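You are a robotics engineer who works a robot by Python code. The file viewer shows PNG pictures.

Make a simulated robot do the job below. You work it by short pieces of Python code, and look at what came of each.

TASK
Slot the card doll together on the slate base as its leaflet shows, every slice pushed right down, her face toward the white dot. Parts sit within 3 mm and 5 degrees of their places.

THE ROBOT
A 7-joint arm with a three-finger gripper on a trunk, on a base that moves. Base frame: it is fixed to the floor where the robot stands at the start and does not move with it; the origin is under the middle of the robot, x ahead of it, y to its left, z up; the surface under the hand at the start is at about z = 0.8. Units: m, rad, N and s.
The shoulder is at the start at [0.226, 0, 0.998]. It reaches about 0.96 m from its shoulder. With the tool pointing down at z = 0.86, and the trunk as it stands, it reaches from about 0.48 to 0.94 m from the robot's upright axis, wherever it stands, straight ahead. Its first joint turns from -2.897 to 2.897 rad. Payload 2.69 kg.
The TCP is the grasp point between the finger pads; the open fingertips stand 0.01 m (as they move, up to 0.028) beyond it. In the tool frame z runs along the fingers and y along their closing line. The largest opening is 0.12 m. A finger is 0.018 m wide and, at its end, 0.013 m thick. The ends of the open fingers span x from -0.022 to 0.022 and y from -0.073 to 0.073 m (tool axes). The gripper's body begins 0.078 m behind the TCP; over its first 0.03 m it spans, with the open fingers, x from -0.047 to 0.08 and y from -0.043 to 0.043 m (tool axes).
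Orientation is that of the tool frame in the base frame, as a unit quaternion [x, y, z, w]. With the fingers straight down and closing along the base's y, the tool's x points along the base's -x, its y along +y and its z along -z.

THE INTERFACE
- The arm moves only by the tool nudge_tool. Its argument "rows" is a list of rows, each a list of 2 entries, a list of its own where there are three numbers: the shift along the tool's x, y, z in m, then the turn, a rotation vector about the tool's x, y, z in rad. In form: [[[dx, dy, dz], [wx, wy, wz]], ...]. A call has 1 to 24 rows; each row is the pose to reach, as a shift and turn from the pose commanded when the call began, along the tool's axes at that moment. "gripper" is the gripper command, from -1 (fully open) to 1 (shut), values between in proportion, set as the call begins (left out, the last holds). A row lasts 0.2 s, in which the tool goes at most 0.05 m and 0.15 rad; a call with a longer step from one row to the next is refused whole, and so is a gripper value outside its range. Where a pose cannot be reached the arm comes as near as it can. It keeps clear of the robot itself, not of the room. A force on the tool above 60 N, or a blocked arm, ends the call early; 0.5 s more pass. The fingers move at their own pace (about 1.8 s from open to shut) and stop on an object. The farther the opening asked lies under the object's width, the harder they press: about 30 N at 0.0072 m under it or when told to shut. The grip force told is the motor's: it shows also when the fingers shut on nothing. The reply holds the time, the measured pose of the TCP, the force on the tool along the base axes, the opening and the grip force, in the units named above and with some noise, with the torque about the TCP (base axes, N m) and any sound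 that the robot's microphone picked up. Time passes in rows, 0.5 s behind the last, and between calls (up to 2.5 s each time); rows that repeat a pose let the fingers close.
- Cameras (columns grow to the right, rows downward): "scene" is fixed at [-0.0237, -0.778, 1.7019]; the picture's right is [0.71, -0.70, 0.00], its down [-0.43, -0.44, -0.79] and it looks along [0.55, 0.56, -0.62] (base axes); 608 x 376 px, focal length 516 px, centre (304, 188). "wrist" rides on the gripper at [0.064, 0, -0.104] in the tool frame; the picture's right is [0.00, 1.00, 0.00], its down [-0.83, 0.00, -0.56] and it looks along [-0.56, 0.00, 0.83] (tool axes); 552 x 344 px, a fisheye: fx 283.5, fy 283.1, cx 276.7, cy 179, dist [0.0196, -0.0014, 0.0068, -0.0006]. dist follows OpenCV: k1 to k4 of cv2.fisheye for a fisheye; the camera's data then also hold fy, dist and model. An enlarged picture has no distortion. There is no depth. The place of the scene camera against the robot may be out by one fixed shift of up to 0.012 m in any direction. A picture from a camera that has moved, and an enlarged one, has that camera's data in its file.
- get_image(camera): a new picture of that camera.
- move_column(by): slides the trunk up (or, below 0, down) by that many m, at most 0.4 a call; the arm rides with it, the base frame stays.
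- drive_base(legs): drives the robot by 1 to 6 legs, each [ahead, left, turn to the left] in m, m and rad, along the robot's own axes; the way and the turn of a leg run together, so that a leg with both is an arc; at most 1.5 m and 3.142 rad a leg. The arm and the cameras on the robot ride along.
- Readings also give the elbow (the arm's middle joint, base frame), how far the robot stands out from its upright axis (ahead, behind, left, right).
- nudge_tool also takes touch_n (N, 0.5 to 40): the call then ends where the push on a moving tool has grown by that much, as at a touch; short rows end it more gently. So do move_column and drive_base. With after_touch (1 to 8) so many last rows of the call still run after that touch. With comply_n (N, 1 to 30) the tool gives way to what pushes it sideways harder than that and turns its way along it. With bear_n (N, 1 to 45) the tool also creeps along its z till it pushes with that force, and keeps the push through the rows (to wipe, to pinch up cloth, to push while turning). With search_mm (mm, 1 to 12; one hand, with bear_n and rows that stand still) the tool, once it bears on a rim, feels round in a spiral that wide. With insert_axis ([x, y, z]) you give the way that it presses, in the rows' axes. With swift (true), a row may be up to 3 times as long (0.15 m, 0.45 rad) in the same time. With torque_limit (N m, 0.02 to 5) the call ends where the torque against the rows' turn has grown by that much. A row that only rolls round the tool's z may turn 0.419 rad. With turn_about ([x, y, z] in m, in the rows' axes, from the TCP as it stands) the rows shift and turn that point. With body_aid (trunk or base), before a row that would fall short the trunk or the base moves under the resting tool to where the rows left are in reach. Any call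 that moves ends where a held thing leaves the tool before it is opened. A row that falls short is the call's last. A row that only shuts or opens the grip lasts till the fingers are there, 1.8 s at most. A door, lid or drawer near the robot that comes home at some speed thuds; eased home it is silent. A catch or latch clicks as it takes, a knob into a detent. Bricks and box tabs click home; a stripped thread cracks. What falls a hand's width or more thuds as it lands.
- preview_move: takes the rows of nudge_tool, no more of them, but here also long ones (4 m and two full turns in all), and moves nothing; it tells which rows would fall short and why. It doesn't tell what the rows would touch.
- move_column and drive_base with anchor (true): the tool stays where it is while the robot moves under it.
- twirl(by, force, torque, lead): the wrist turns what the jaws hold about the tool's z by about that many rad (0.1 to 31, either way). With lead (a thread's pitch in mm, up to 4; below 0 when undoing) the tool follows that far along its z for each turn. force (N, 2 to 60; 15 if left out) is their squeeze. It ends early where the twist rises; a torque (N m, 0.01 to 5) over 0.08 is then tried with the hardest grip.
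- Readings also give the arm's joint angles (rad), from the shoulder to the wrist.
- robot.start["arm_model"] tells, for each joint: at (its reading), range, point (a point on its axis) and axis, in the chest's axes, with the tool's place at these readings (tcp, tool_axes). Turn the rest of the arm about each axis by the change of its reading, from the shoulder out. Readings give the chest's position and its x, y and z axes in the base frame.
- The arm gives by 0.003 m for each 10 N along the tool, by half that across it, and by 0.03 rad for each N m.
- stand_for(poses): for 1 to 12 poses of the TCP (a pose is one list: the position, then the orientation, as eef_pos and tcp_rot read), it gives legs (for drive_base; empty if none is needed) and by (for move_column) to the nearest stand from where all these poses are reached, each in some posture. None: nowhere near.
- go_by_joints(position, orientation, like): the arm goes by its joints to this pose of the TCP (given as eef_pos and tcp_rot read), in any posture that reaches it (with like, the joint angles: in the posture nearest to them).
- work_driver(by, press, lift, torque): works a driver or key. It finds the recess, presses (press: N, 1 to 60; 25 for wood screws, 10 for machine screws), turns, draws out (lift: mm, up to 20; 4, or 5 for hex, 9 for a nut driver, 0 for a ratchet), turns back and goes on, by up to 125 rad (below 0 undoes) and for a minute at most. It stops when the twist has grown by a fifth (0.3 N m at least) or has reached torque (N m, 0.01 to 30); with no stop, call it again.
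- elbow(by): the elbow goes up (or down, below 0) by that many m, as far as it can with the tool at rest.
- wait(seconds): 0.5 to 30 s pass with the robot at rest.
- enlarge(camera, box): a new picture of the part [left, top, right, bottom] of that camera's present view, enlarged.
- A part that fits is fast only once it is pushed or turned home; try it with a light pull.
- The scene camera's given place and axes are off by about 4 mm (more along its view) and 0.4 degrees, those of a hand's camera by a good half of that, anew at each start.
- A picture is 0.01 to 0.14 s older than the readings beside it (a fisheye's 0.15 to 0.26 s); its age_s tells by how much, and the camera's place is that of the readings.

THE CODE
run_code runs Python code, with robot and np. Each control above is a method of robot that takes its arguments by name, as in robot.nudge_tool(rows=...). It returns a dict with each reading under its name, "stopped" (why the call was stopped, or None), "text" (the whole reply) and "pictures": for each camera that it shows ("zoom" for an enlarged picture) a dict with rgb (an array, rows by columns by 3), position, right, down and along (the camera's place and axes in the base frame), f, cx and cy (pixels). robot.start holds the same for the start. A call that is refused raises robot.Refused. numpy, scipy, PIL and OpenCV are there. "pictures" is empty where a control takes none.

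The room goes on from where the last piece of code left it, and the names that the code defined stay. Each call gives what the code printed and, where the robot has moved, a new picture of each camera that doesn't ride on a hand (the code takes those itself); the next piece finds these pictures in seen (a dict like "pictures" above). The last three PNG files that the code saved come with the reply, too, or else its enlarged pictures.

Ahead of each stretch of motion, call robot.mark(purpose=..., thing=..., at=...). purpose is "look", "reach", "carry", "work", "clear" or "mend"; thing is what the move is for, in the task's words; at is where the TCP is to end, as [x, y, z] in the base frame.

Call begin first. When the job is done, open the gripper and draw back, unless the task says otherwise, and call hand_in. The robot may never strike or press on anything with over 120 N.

Request:
begin()

```text
The code runs in /workdir/runs/start0.
time_s: 0.0
eef_pos: [0.5515, -0.1568, 1.0877]
tcp_rot: [0.0, 1.0, 0.001, 0.0]
force: [-0.2, 0.3, 0.1]
torque: [0.01, 0.03, 0.01]
gripper_width: 0.12
grip_force: 0.1
joint angles: [-0.621, 1.986, 0.948, 1.862, 0.942, 1.977, 1.632]
elbow: [0.5013, 0.1604, 1.1598]
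trunk travel left (down, up): [-0.575, 0.038]
robot x, y, heading: [-0.0006, 0.002, 0.001]
stands out: [0.602, 0.306, 0.306, 0.306]
chest position: [0.1261, 0.0001, 0.998]
chest axes: [[1.0, 0.0, 0.0], [0.0, 1.0, 0.0], [0.0, 0.0, 1.0]]
at 0 s; pictures: scene
```

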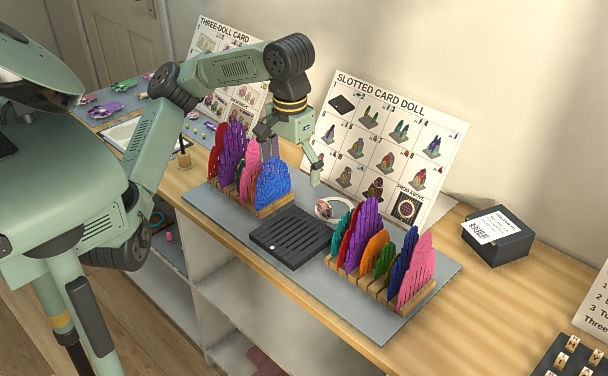

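```python
from PIL import Image
import cv2
def save(p,name,scale=1):
    im=Image.fromarray(p['rgb'] if isinstance(p,dict) else p)
    if scale!=1: im=im.resize((int(im.width*scale),int(im.height*scale)),Image.LANCZOS)
    im.save(name)
print(robot.start.keys())
print(robot.start['arm_model'])
r=robot.get_image(camera='wrist'); w0=r['pictures']['wrist']; print({k:v for k,v in w0.items() if k!='rgb'}); save(w0,'w0.png',2)
r=robot.enlarge(camera='scene',box=[295,60,480,235]); z=r['pictures']['zoom']; print(z['rgb'].shape,{k:v for k,v in z.items() if k!='rgb'}); save(z,'z0.png')
r=robot.enlarge(camera='scene',box=[180,100,470,350]); z=r['pictures']['zoom']; save(z,'z1.png')
```

```text
dict_keys(['stopped', 'text', 'time_s', 'eef_pos', 'tcp_rot', 'force', 'torque', 'gripper_width', 'grip_force', 'joint angles', 'elbow', 'trunk travel left (down, up)', 'robot x, y, heading', 'stands out', 'chest position', 'chest axes', 'pictures', 'arm_model'])
{'at': [-0.62081, 1.98584, 0.94841, 1.86192, 0.943, 1.97659, 1.63223], 'range': [[-2.86234, 2.86234], [-1.15192, 2.16421], [-2.56563, 2.56563], [0.03491, 2.56563], [-2.86234, 2.86234], [-2.00713, 2.00713], [-3.00197, 3.00197]], 'point': [[0.1, 0.0, 0.1], [0.1, 0.0, 0.0], [0.1804, 0.0575, 0.0436], [0.3779, 0.1635, 0.164], [0.4123, 0.0678, 0.2286], [0.426, -0.1567, 0.3253], [0.426, -0.1567, 0.2553]], 'axis': [[0.0, 0.0, -1.0], [0.5817, -0.8134, 0.0], [0.7443, 0.5323, 0.4033], [0.6056, -0.2837, -0.7435], [0.0559, -0.9168, 0.3953], [0.9982, 0.0608, -0.0002], [-0.0001, -0.0006, -1.0]], 'slides': [False, False, False, False, False, False, False], 'tcp': [0.426, -0.1568, 0.0899], 'tool_axes': [[-1.0, 0.0007, 0.0001], [0.0007, 1.0, -0.0006], [-0.0001, -0.0006, -1.0]]}
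{'position': array([ 0.488 , -0.1584,  1.193 ]), 'right': array([-3.2e-03,  1.0e+00, -7.0e-04]), 'down': array([0.8319, 0.0031, 0.5549]), 'along': array([ 0.5549,  0.0012, -0.8319]), 'f': 283.5, 'cx': 276.7, 'cy': 179.0, 'fy': 283.1, 'dist': array([ 0.0196, -0.0014,  0.0068, -0.0006]), 'model': 'fisheye', 'age_s': 0.246}
(376, 608, 3) {'position': array([-0.0237, -0.778 ,  1.7019]), 'right': array([ 0.7127, -0.7015,  0.    ]), 'down': array([-0.4332, -0.4401, -0.7866]), 'along': array([ 0.5518,  0.5605, -0.6175]), 'f': 1109.8, 'cx': 124.6, 'cy': 275.0, 'age_s': 0.123}
at 0 s; pictures: w0.png, z0.png, z1.png
```

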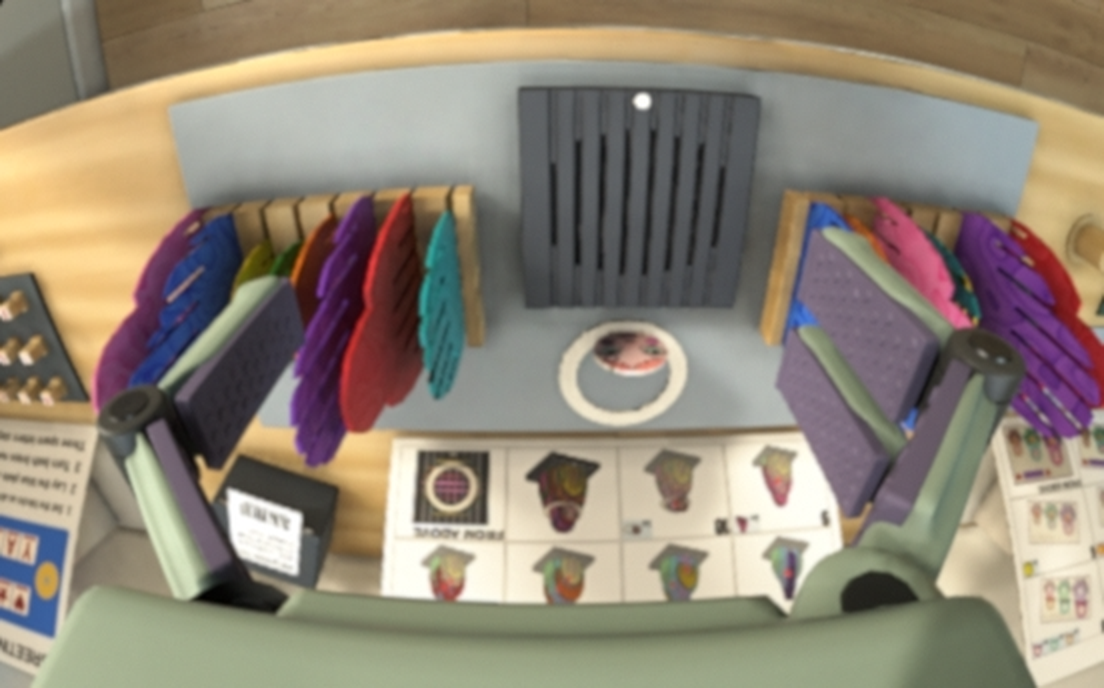

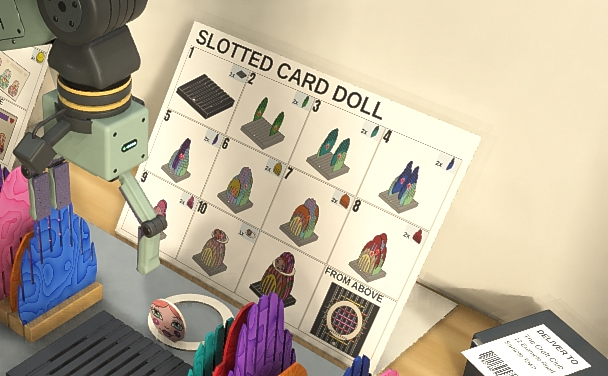

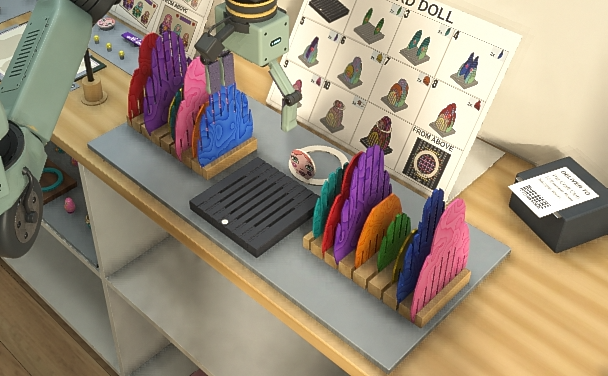

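```python
def zoom(cam,box):
    r=robot.enlarge(camera=cam,box=box); return r['pictures']['zoom']
a=zoom('scene',[315,80,415,142]); save(a,'a.png',2)
b=zoom('scene',[375,100,475,162]); save(b,'b.png',2)
c=zoom('scene',[305,112,405,174]); save(c,'c.png',2)
```

```text
at 0 s; pictures: a.png, b.png, c.png
```

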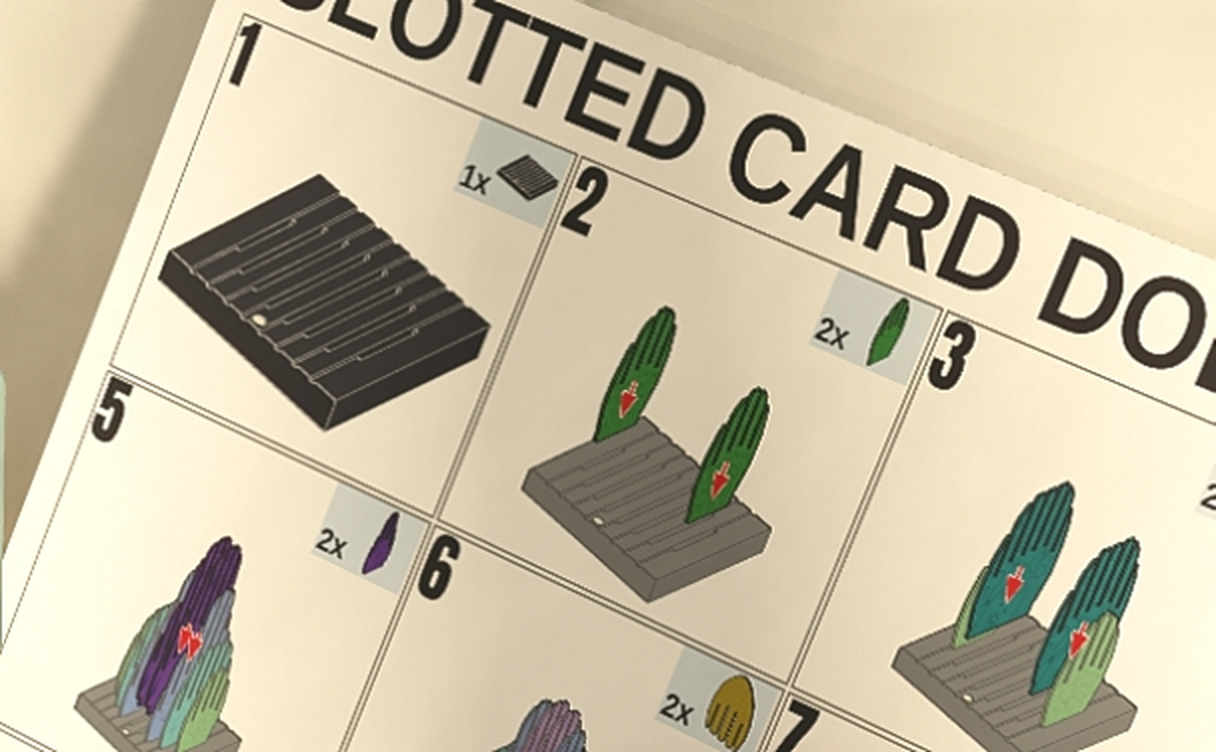

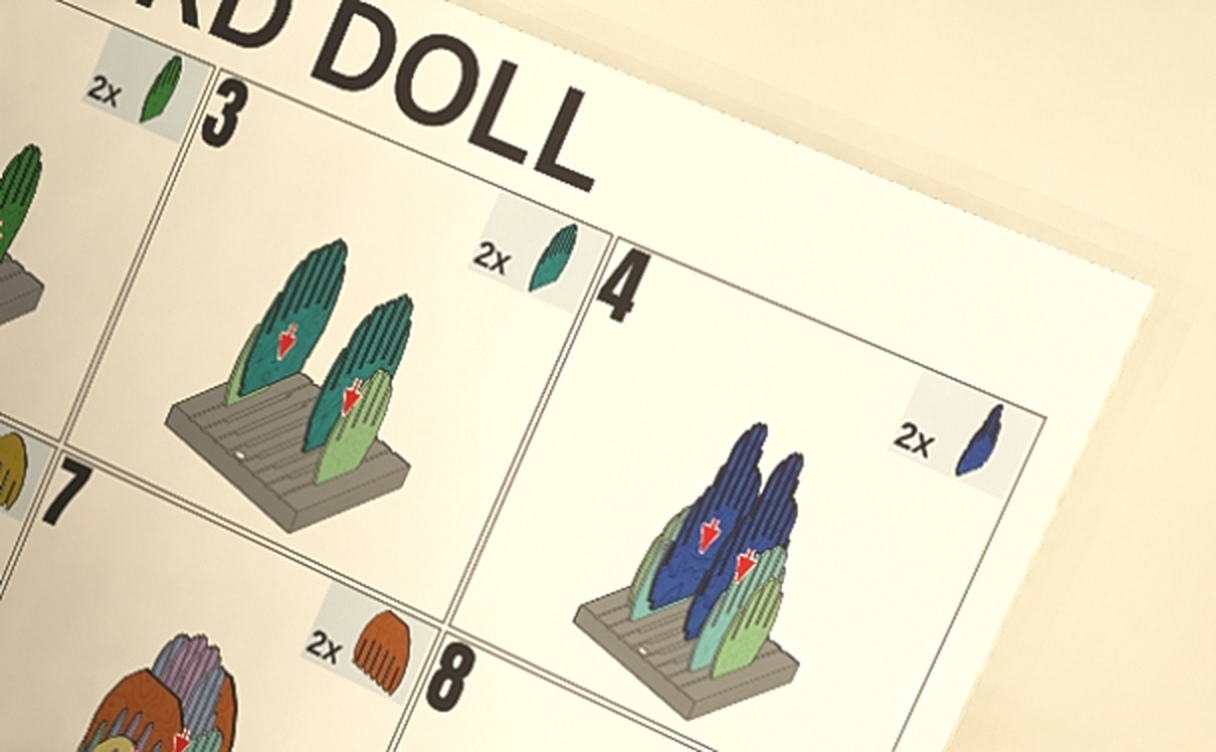

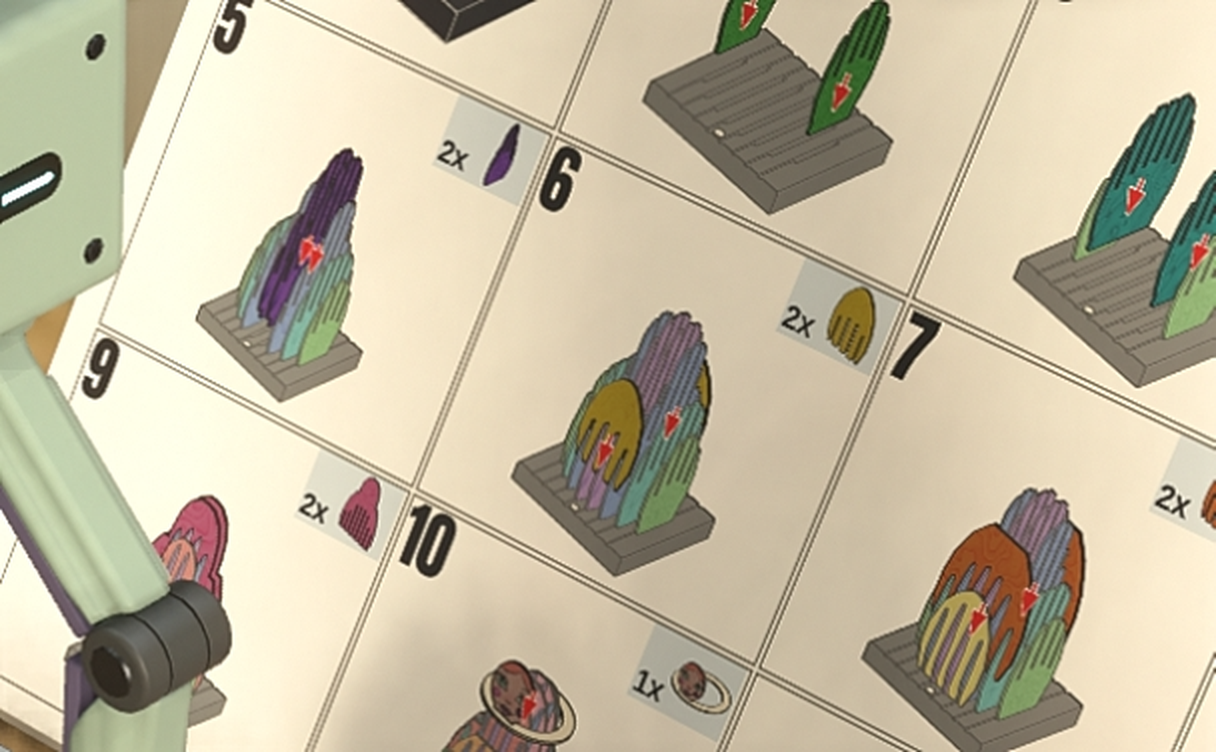

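```python
a=zoom('scene',[355,138,455,200]); save(a,'a.png',2)
b=zoom('scene',[300,145,400,207]); save(b,'b.png',2)
c=zoom('scene',[345,168,445,230]); save(c,'c.png',2)
```

```text
at 0 s; pictures: a.png, b.png, c.png
```

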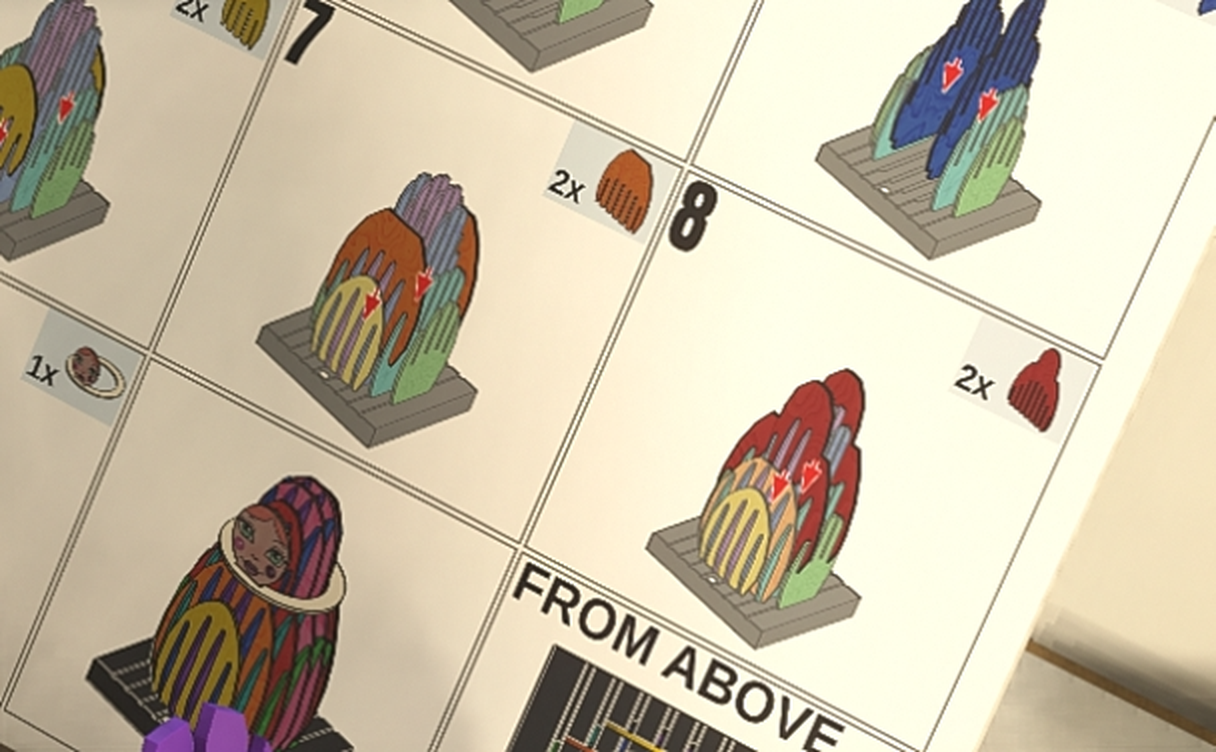

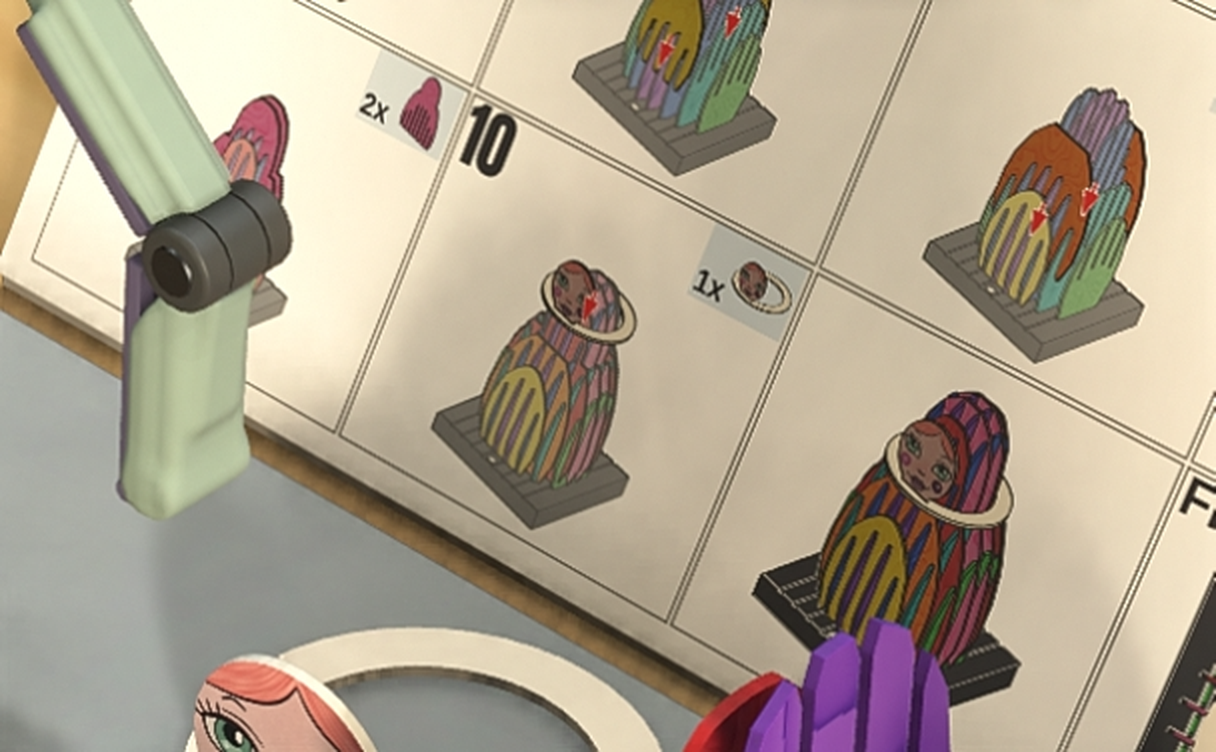

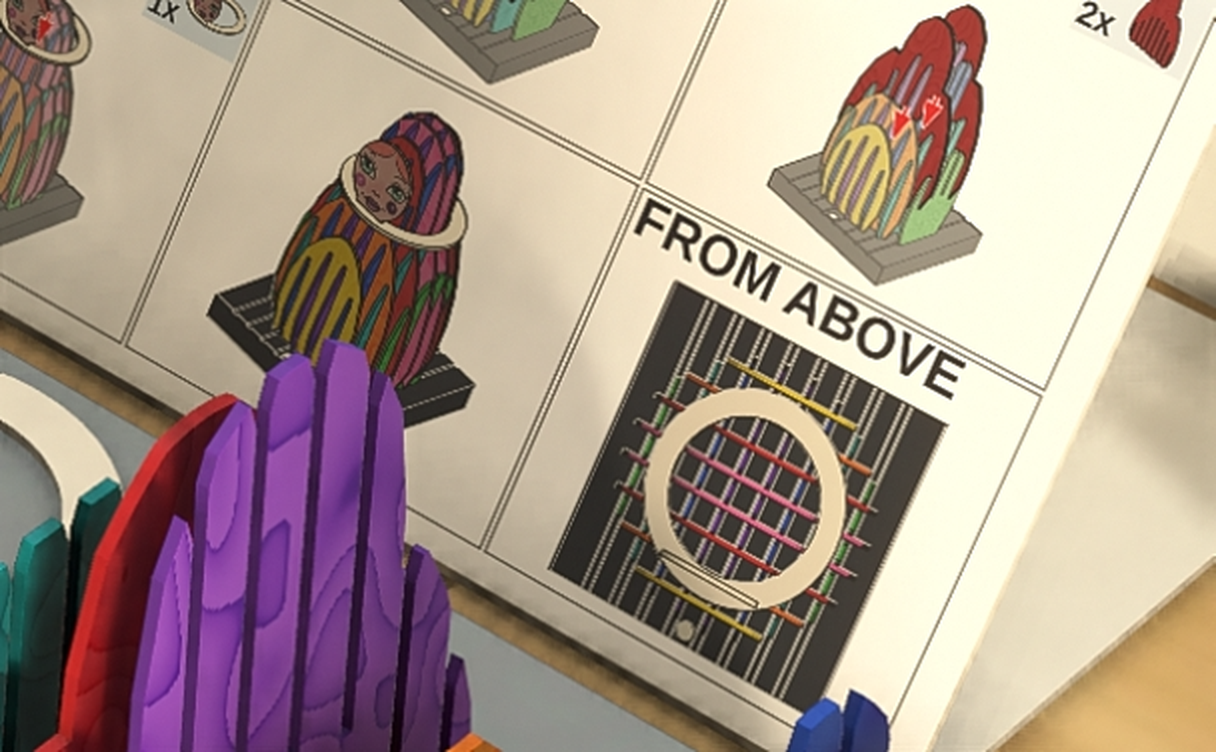

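```python
zs_R=zoom('scene',[315,190,450,320]); save(zs_R,'a.png',2)
zs_L=zoom('scene',[195,110,305,225]); save(zs_L,'b.png',2)
zs_B=zoom('scene',[243,190,360,278]); save(zs_B,'c.png',2)
for z in (zs_R,zs_L,zs_B): print(z['rgb'].shape,{k:v for k,v in z.items() if k!='rgb'})
```

```text
(376, 608, 3) {'position': array([-0.0237, -0.778 ,  1.7019]), 'right': array([ 0.7127, -0.7015,  0.    ]), 'down': array([-0.4332, -0.4401, -0.7866]), 'along': array([ 0.5518,  0.5605, -0.6175]), 'f': 1494.0, 'cx': 77.0, 'cy': -5.8, 'age_s': 0.123}
(376, 608, 3) {'position': array([-0.0237, -0.778 ,  1.7019]), 'right': array([ 0.7127, -0.7015,  0.    ]), 'down': array([-0.4332, -0.4401, -0.7866]), 'along': array([ 0.5518,  0.5605, -0.6175]), 'f': 1688.8, 'cx': 480.6, 'cy': 255.0, 'age_s': 0.123}
(376, 608, 3) {'position': array([-0.0237, -0.778 ,  1.7019]), 'right': array([ 0.7127, -0.7015,  0.    ]), 'down': array([-0.4332, -0.4401, -0.7866]), 'along': array([ 0.5518,  0.5605, -0.6175]), 'f': 2207.0, 'cx': 314.7, 'cy': -8.5, 'age_s': 0.123}
at 0 s; pictures: a.png, b.png, c.png
```

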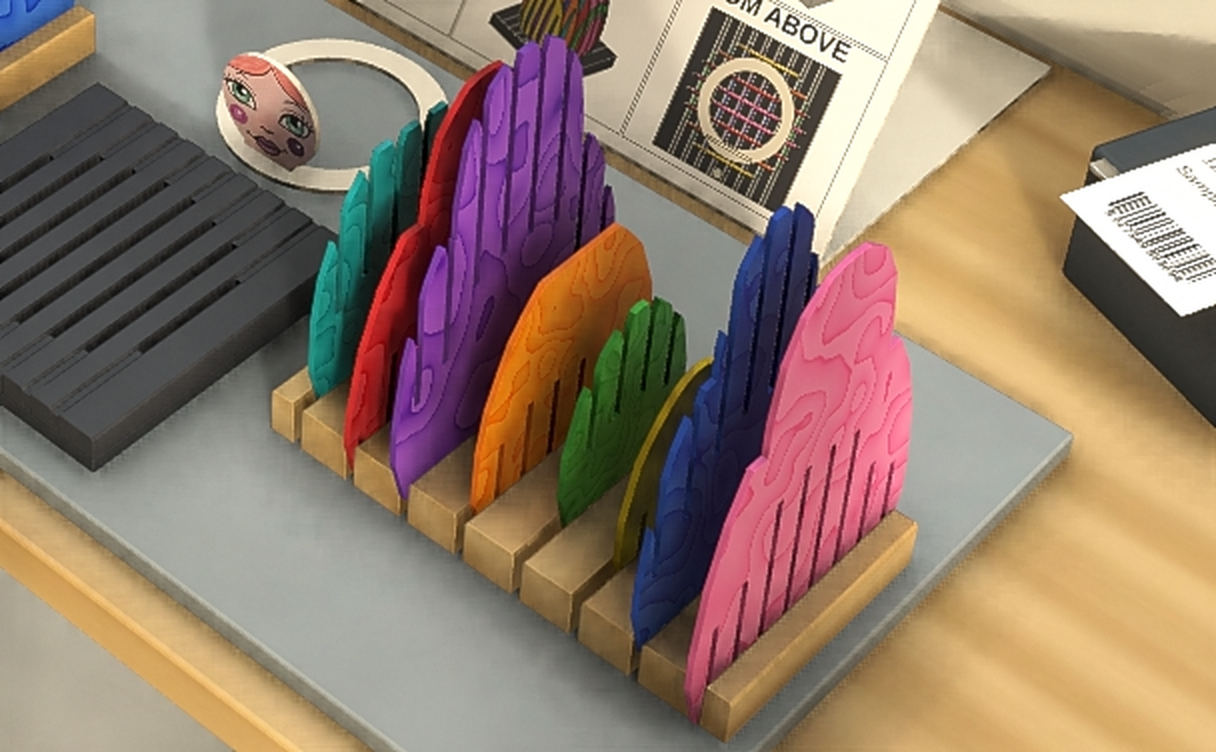

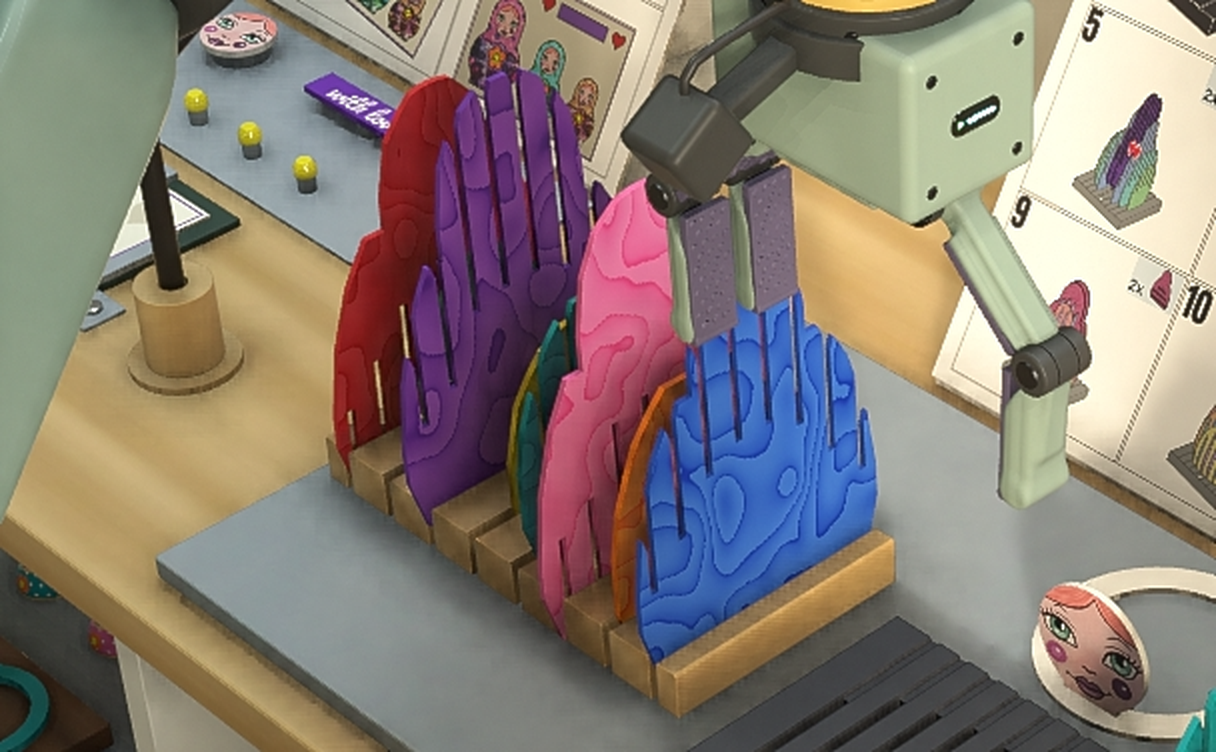

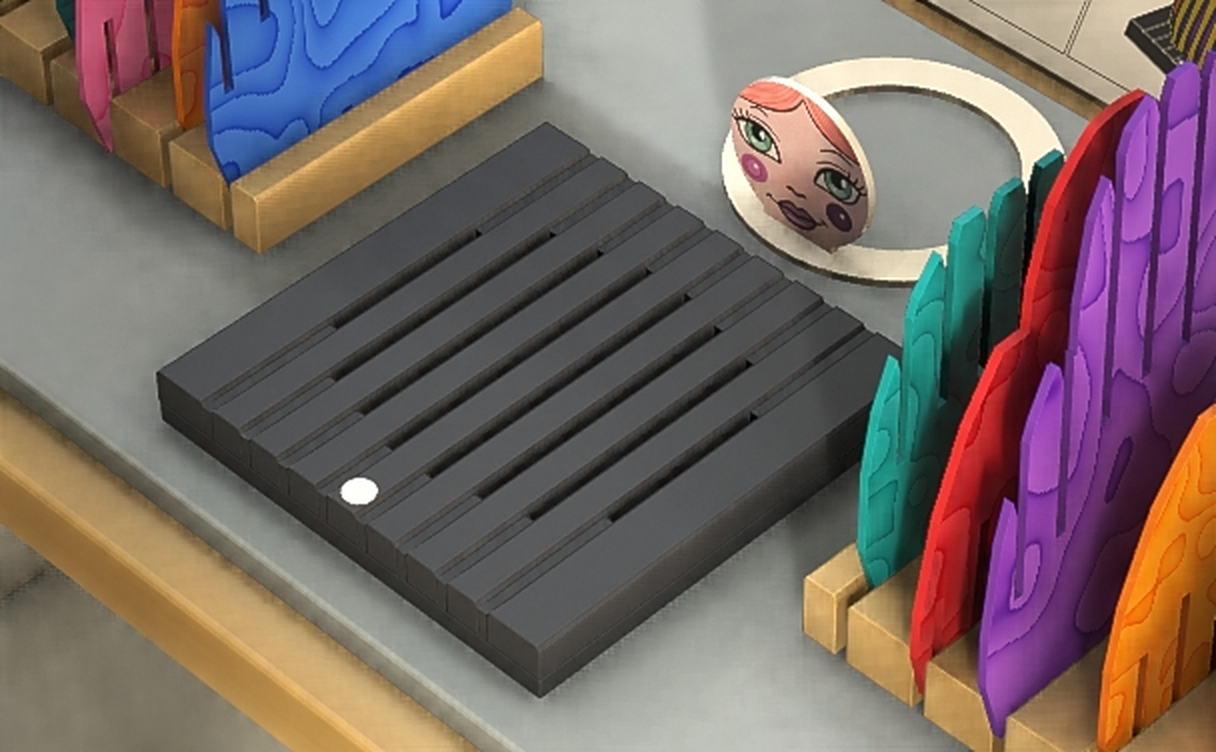

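```python
zw_B=zoom('wrist',[245,35,395,165]); save(zw_B,'a.png',2)
zw_R=zoom('wrist',[40,80,250,240]); save(zw_R,'b.png',2)
zw_L=zoom('wrist',[375,80,552,230]); save(zw_L,'c.png',2)
for z in (zw_B,zw_R,zw_L): print(z['rgb'].shape,{k:v for k,v in z.items() if k!='rgb'})
```

```text
(552, 552, 3) {'position': array([ 0.488 , -0.1584,  1.193 ]), 'right': array([-3.2e-03,  1.0e+00, -7.0e-04]), 'down': array([0.8319, 0.0031, 0.5549]), 'along': array([ 0.5549,  0.0012, -0.8319]), 'f': 908.9, 'cx': 111.2, 'cy': 566.7, 'age_s': 0.246}
(552, 552, 3) {'position': array([ 0.488 , -0.1584,  1.193 ]), 'right': array([-3.2e-03,  1.0e+00, -7.0e-04]), 'down': array([0.8319, 0.0031, 0.5549]), 'along': array([ 0.5549,  0.0012, -0.8319]), 'f': 529.3, 'cx': 601.9, 'cy': 326.8, 'age_s': 0.246}
(552, 552, 3) {'position': array([ 0.488 , -0.1584,  1.193 ]), 'right': array([-3.2e-03,  1.0e+00, -7.0e-04]), 'down': array([0.8319, 0.0031, 0.5549]), 'along': array([ 0.5549,  0.0012, -0.8319]), 'f': 489.7, 'cx': -177.2, 'cy': 342.4, 'age_s': 0.246}
at 0 s; pictures: a.png, b.png, c.png
```

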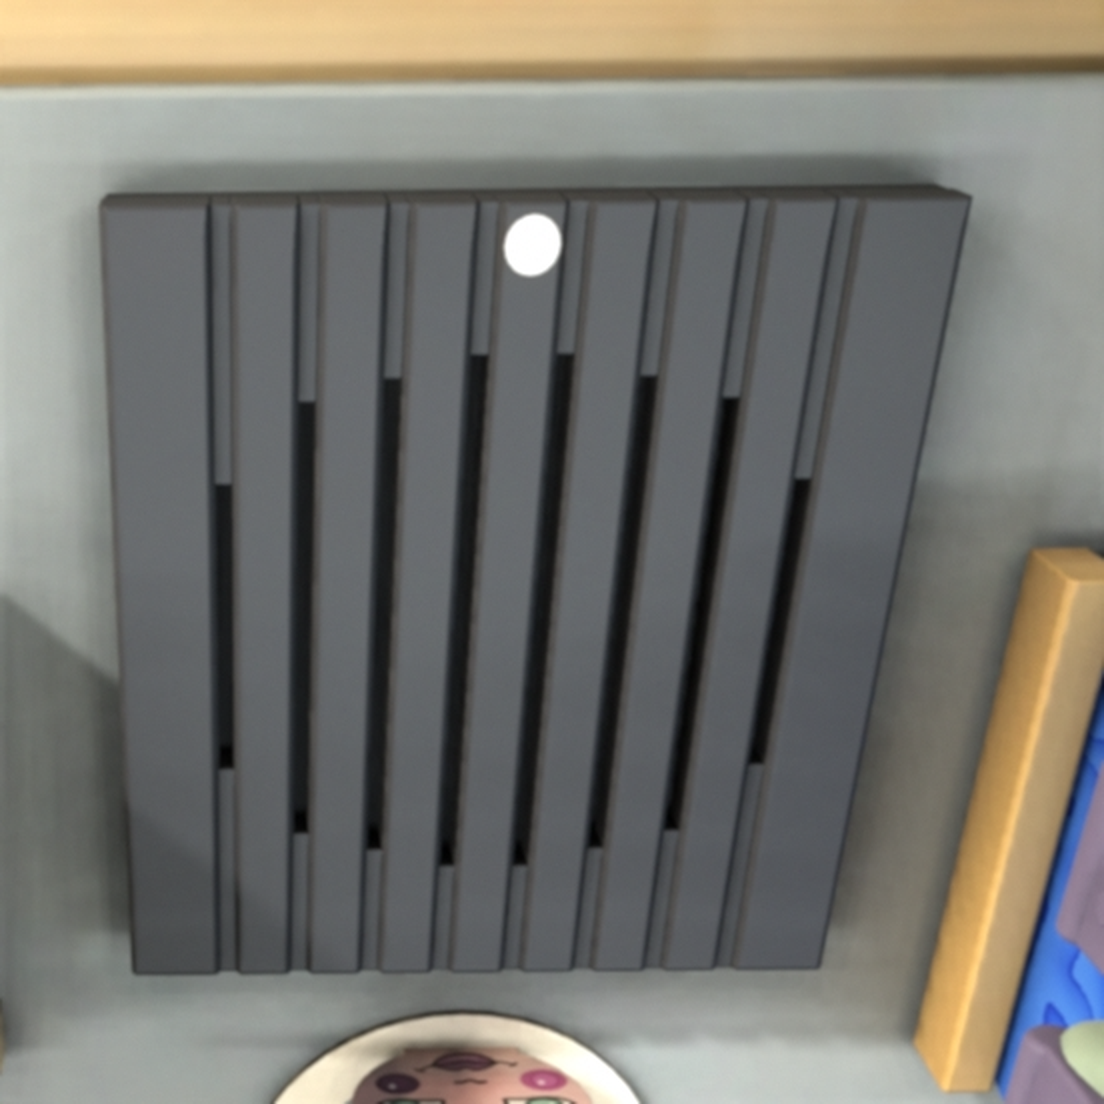

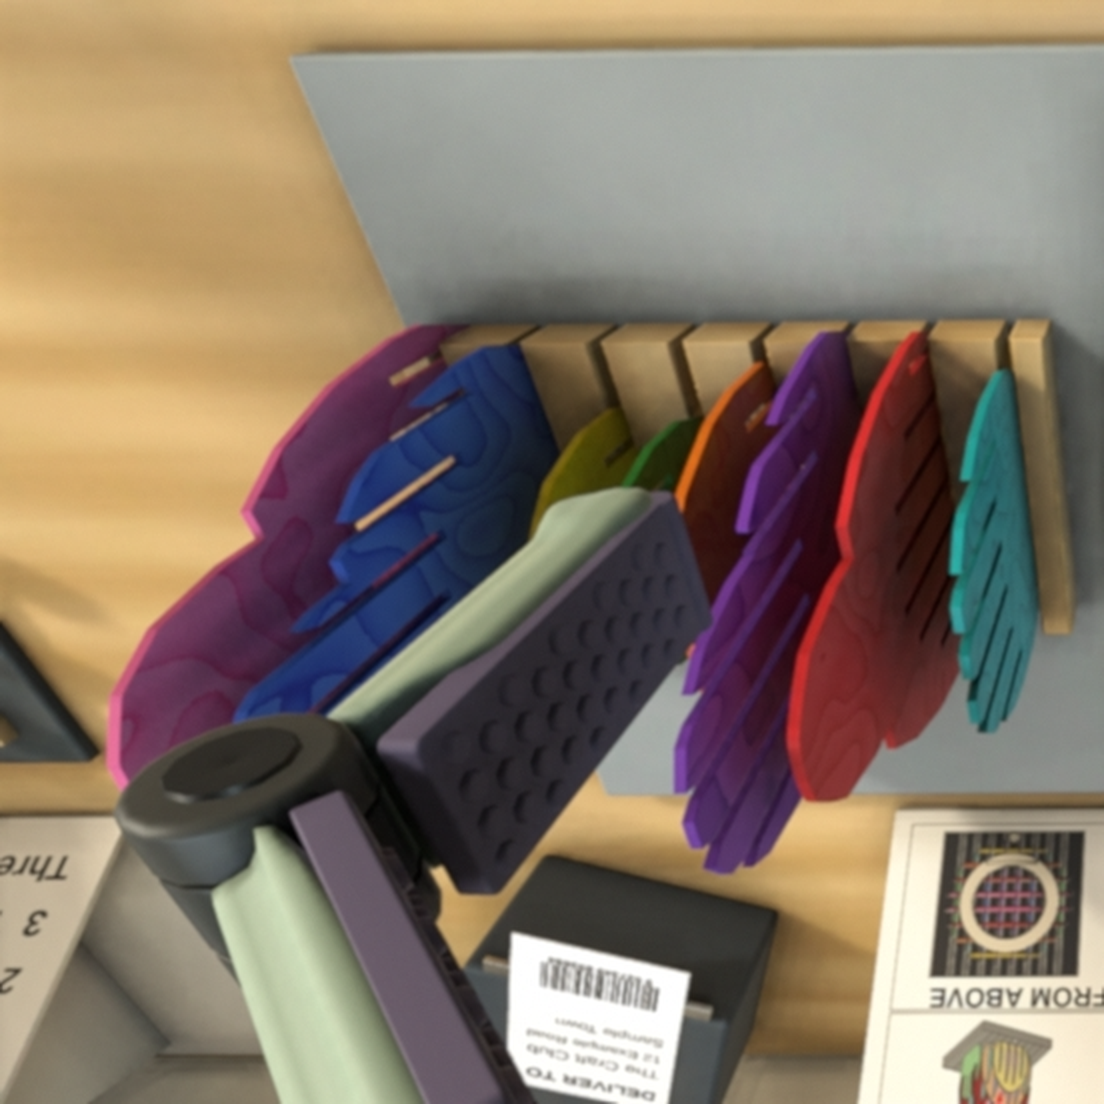

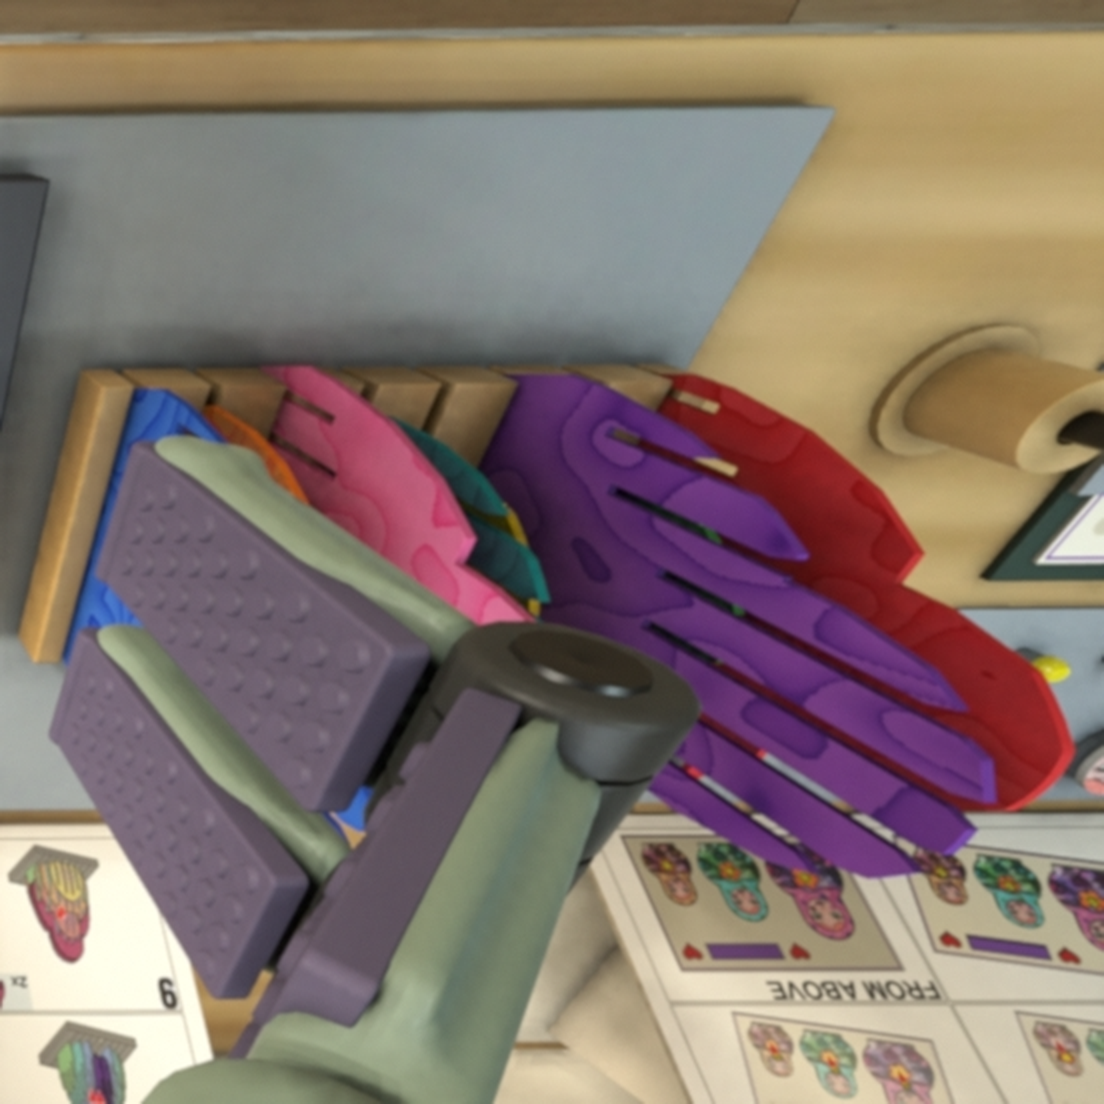

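```python
from scipy.spatial.transform import Rotation as Rot
from scipy.optimize import least_squares
np.set_printoptions(precision=4,suppress=True,linewidth=150)
def ray(p,u,v,s=1):
    u=u/s; v=v/s
    if p.get('model')=='fisheye':
        K=np.array([[p['f'],0,p['cx']],[0,p['fy'],p['cy']],[0,0,1]])
        x,y=cv2.fisheye.undistortPoints(np.array([[[u,v]]],float),K,np.array(p['dist']))[0,0]
    else:
        x=(u-p['cx'])/p['f']; y=(v-p['cy'])/p['f']
    d=x*np.array(p['right'])+y*np.array(p['down'])+np.array(p['along'])
    return np.array(p['position']),d/np.linalg.norm(d)
def proj(p,P,s=1):
    P=np.atleast_2d(P)-p['position']
    c=np.stack([P@p['right'],P@p['down'],P@p['along']],1)
    if p.get('model')=='fisheye':
        r=np.hypot(c[:,0],c[:,1]); th=np.arctan2(r,c[:,2]); k=p['dist']
        td=th*(1+k[0]*th**2+k[1]*th**4+k[2]*th**6+k[3]*th**8)
        return s*np.stack([p['f']*td*c[:,0]/r+p['cx'],p['fy']*td*c[:,1]/r+p['cy']],1)
    return s*np.stack([p['f']*c[:,0]/c[:,2]+p['cx'],p['f']*c[:,1]/c[:,2]+p['cy']],1)
def onplane(p,u,v,ax,val,s=1):
    o,d=ray(p,u,v,s); return o+d*(val-o[ax])/d[ax]
def tri(*rays):
    A=np.zeros((3,3)); b=np.zeros(3)
    for o,d in rays:
        M=np.eye(3)-np.outer(d,d); A+=M; b+=M@o
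    X=np.linalg.solve(A,b)
    return X,[round(float(np.linalg.norm((np.eye(3)-np.outer(d,d))@(X-o))),4) for o,d in rays]
print(tri(ray(zw_B,101,208,2),ray(zs_B,540,648,2)))
print(tri(ray(zw_B,971,197,2),ray(zs_B,157,372,2)))
print(tri(ray(zw_B,821,967,2),ray(zs_B,547,122,2)))
print('dot',tri(ray(zw_B,532,244,2),ray(zs_B,359,491,2)))
print('slot1 ends',tri(ray(zw_B,223,485,2),ray(zs_B,610,520,2)),tri(ray(zw_B,226,769,2),ray(zs_B,755,417,2)))
print('mat',tri(ray(zw_L,833,108,2),ray(zs_L,158,556,2)))
print('rackL',tri(ray(zw_B,1068,582,2),ray(zs_B,259,213,2)),tri(ray(zw_B,947,1091,2),ray(zs_B,543,20,2)))
print('rackR',tri(ray(zw_R,1047,337,2),ray(zs_R,272,392,2)))
```

```text
(array([ 0.5306, -0.1802,  0.8369]), [0.0006, 0.0006])
(array([ 0.5274, -0.0269,  0.8369]), [0.0006, 0.0006])
(array([ 0.6798, -0.0267,  0.84  ]), [0.0008, 0.0008])
dot (array([ 0.5353, -0.1037,  0.8383]), [0.0, 0.0])
slot1 ends (array([ 0.578 , -0.1585,  0.836 ]), [0.0005, 0.0005]) (array([ 0.6359, -0.1577,  0.8353]), [0.0007, 0.0007])
mat (array([0.5078, 0.2394, 0.8142]), [0.0013, 0.0013])
rackL (array([0.5964, 0.0096, 0.8322]), [0.0002, 0.0002]) (array([0.7096, 0.0064, 0.844 ]), [0.0009, 0.0009])
rackR (array([ 0.5986, -0.2118,  0.8365]), [0.0011, 0.0011])
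at 0 s; pictures: none, as the robot has not moved
```

```python
from PIL import ImageDraw
def rectify(p,O,U,V,ur,vr,res=0.0002,grid=0.01,name=None,lab=True):
    us=np.arange(ur[0],ur[1],res*np.sign(ur[1]-ur[0])); vs=np.arange(vr[0],vr[1],res*np.sign(vr[1]-vr[0]))
    uu,vv=np.meshgrid(us,vs)
    P=np.array(O)+uu[...,None]*np.array(U)+vv[...,None]*np.array(V)
    q=proj(p,P.reshape(-1,3)).reshape(*uu.shape,2).astype(np.float32)-0.5
    im=cv2.remap(p['rgb'],q[...,0],q[...,1],cv2.INTER_CUBIC)
    if name:
        I=Image.fromarray(im); d=ImageDraw.Draw(I,'RGBA')
        if grid:
            for g in np.arange(np.ceil(min(ur)/grid)*grid,max(ur),grid):
                x=abs(g-ur[0])/res; d.line([(x,0),(x,I.height)],fill=(255,255,0,70)); d.text((x+2,2),'%.0f'%(g*1000),fill=(255,0,0,255))
            for g in np.arange(np.ceil(min(vr)/grid)*grid,max(vr),grid):
                y=abs(g-vr[0])/res; d.line([(0,y),(I.width,y)],fill=(255,255,0,70)); d.text((2,y+2),'%.0f'%(g*1000),fill=(255,0,0,255))
        I.save(name)
    return im,us,vs
EX,EY,EZ=np.eye(3)
im,us,vs=rectify(zw_B,[0,0,0.838],EY,EX,(-0.195,-0.01),(0.515,0.70),name='a.png')
im2,us,vs=rectify(zs_B,[0,0,0.838],EY,EX,(-0.195,-0.01),(0.515,0.70),name='b.png')
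```

```text
at 0 s; pictures: a.png, b.png
```

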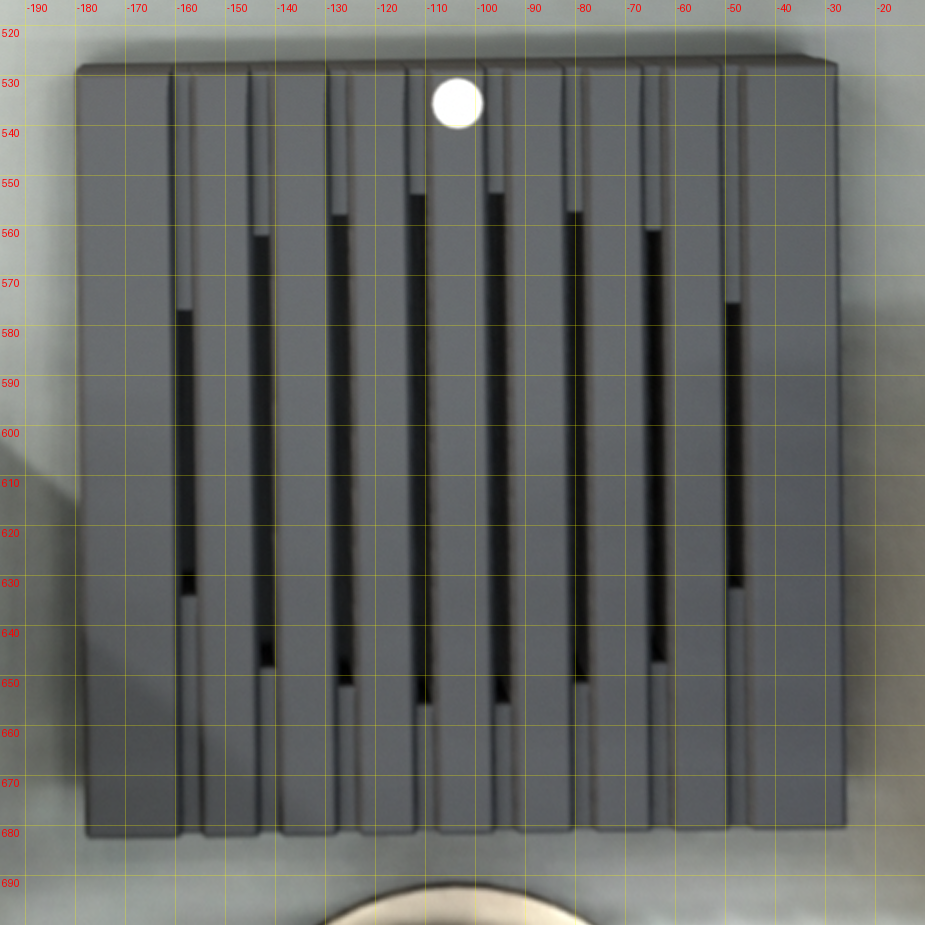

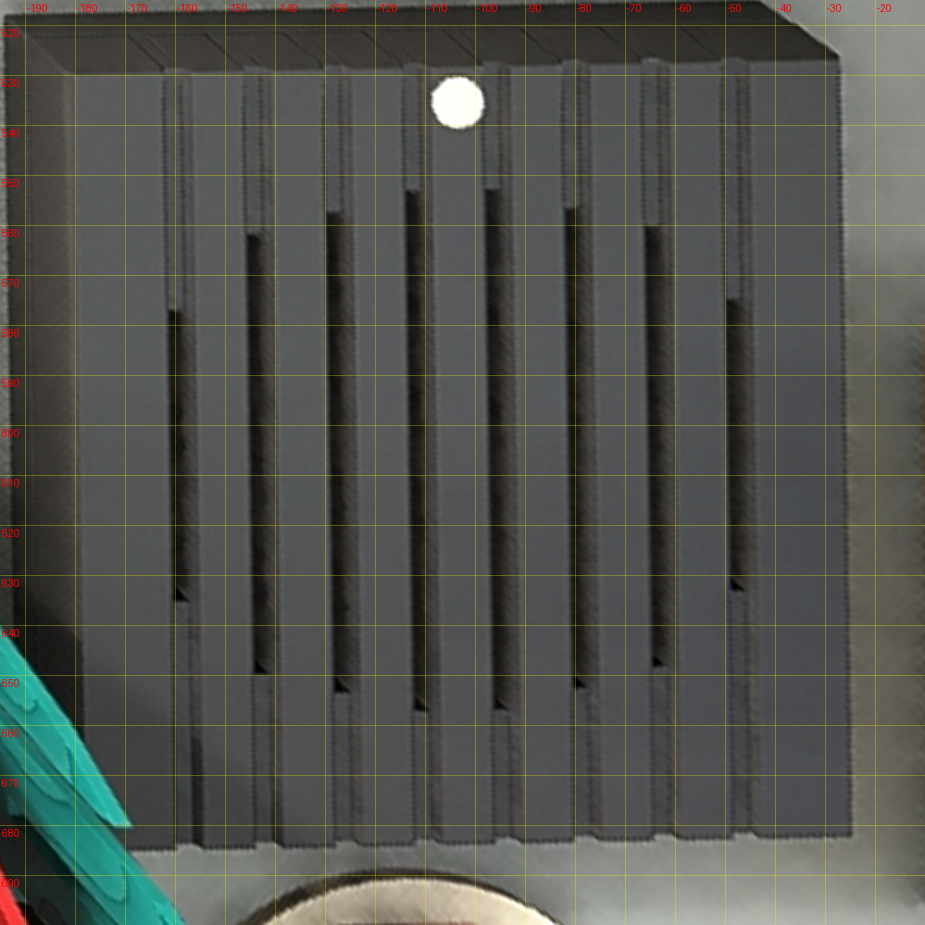

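```python
zs_R2=zoom('scene',[315,245,425,320]); save(zs_R2,'a.png',2)
zs_L2=zoom('scene',[195,155,300,222]); save(zs_L2,'b.png',2)
zw_L2=zoom('wrist',[380,85,500,165]); save(zw_L2,'c.png',2)
```

```text
at 0 s; pictures: a.png, b.png, c.png
```

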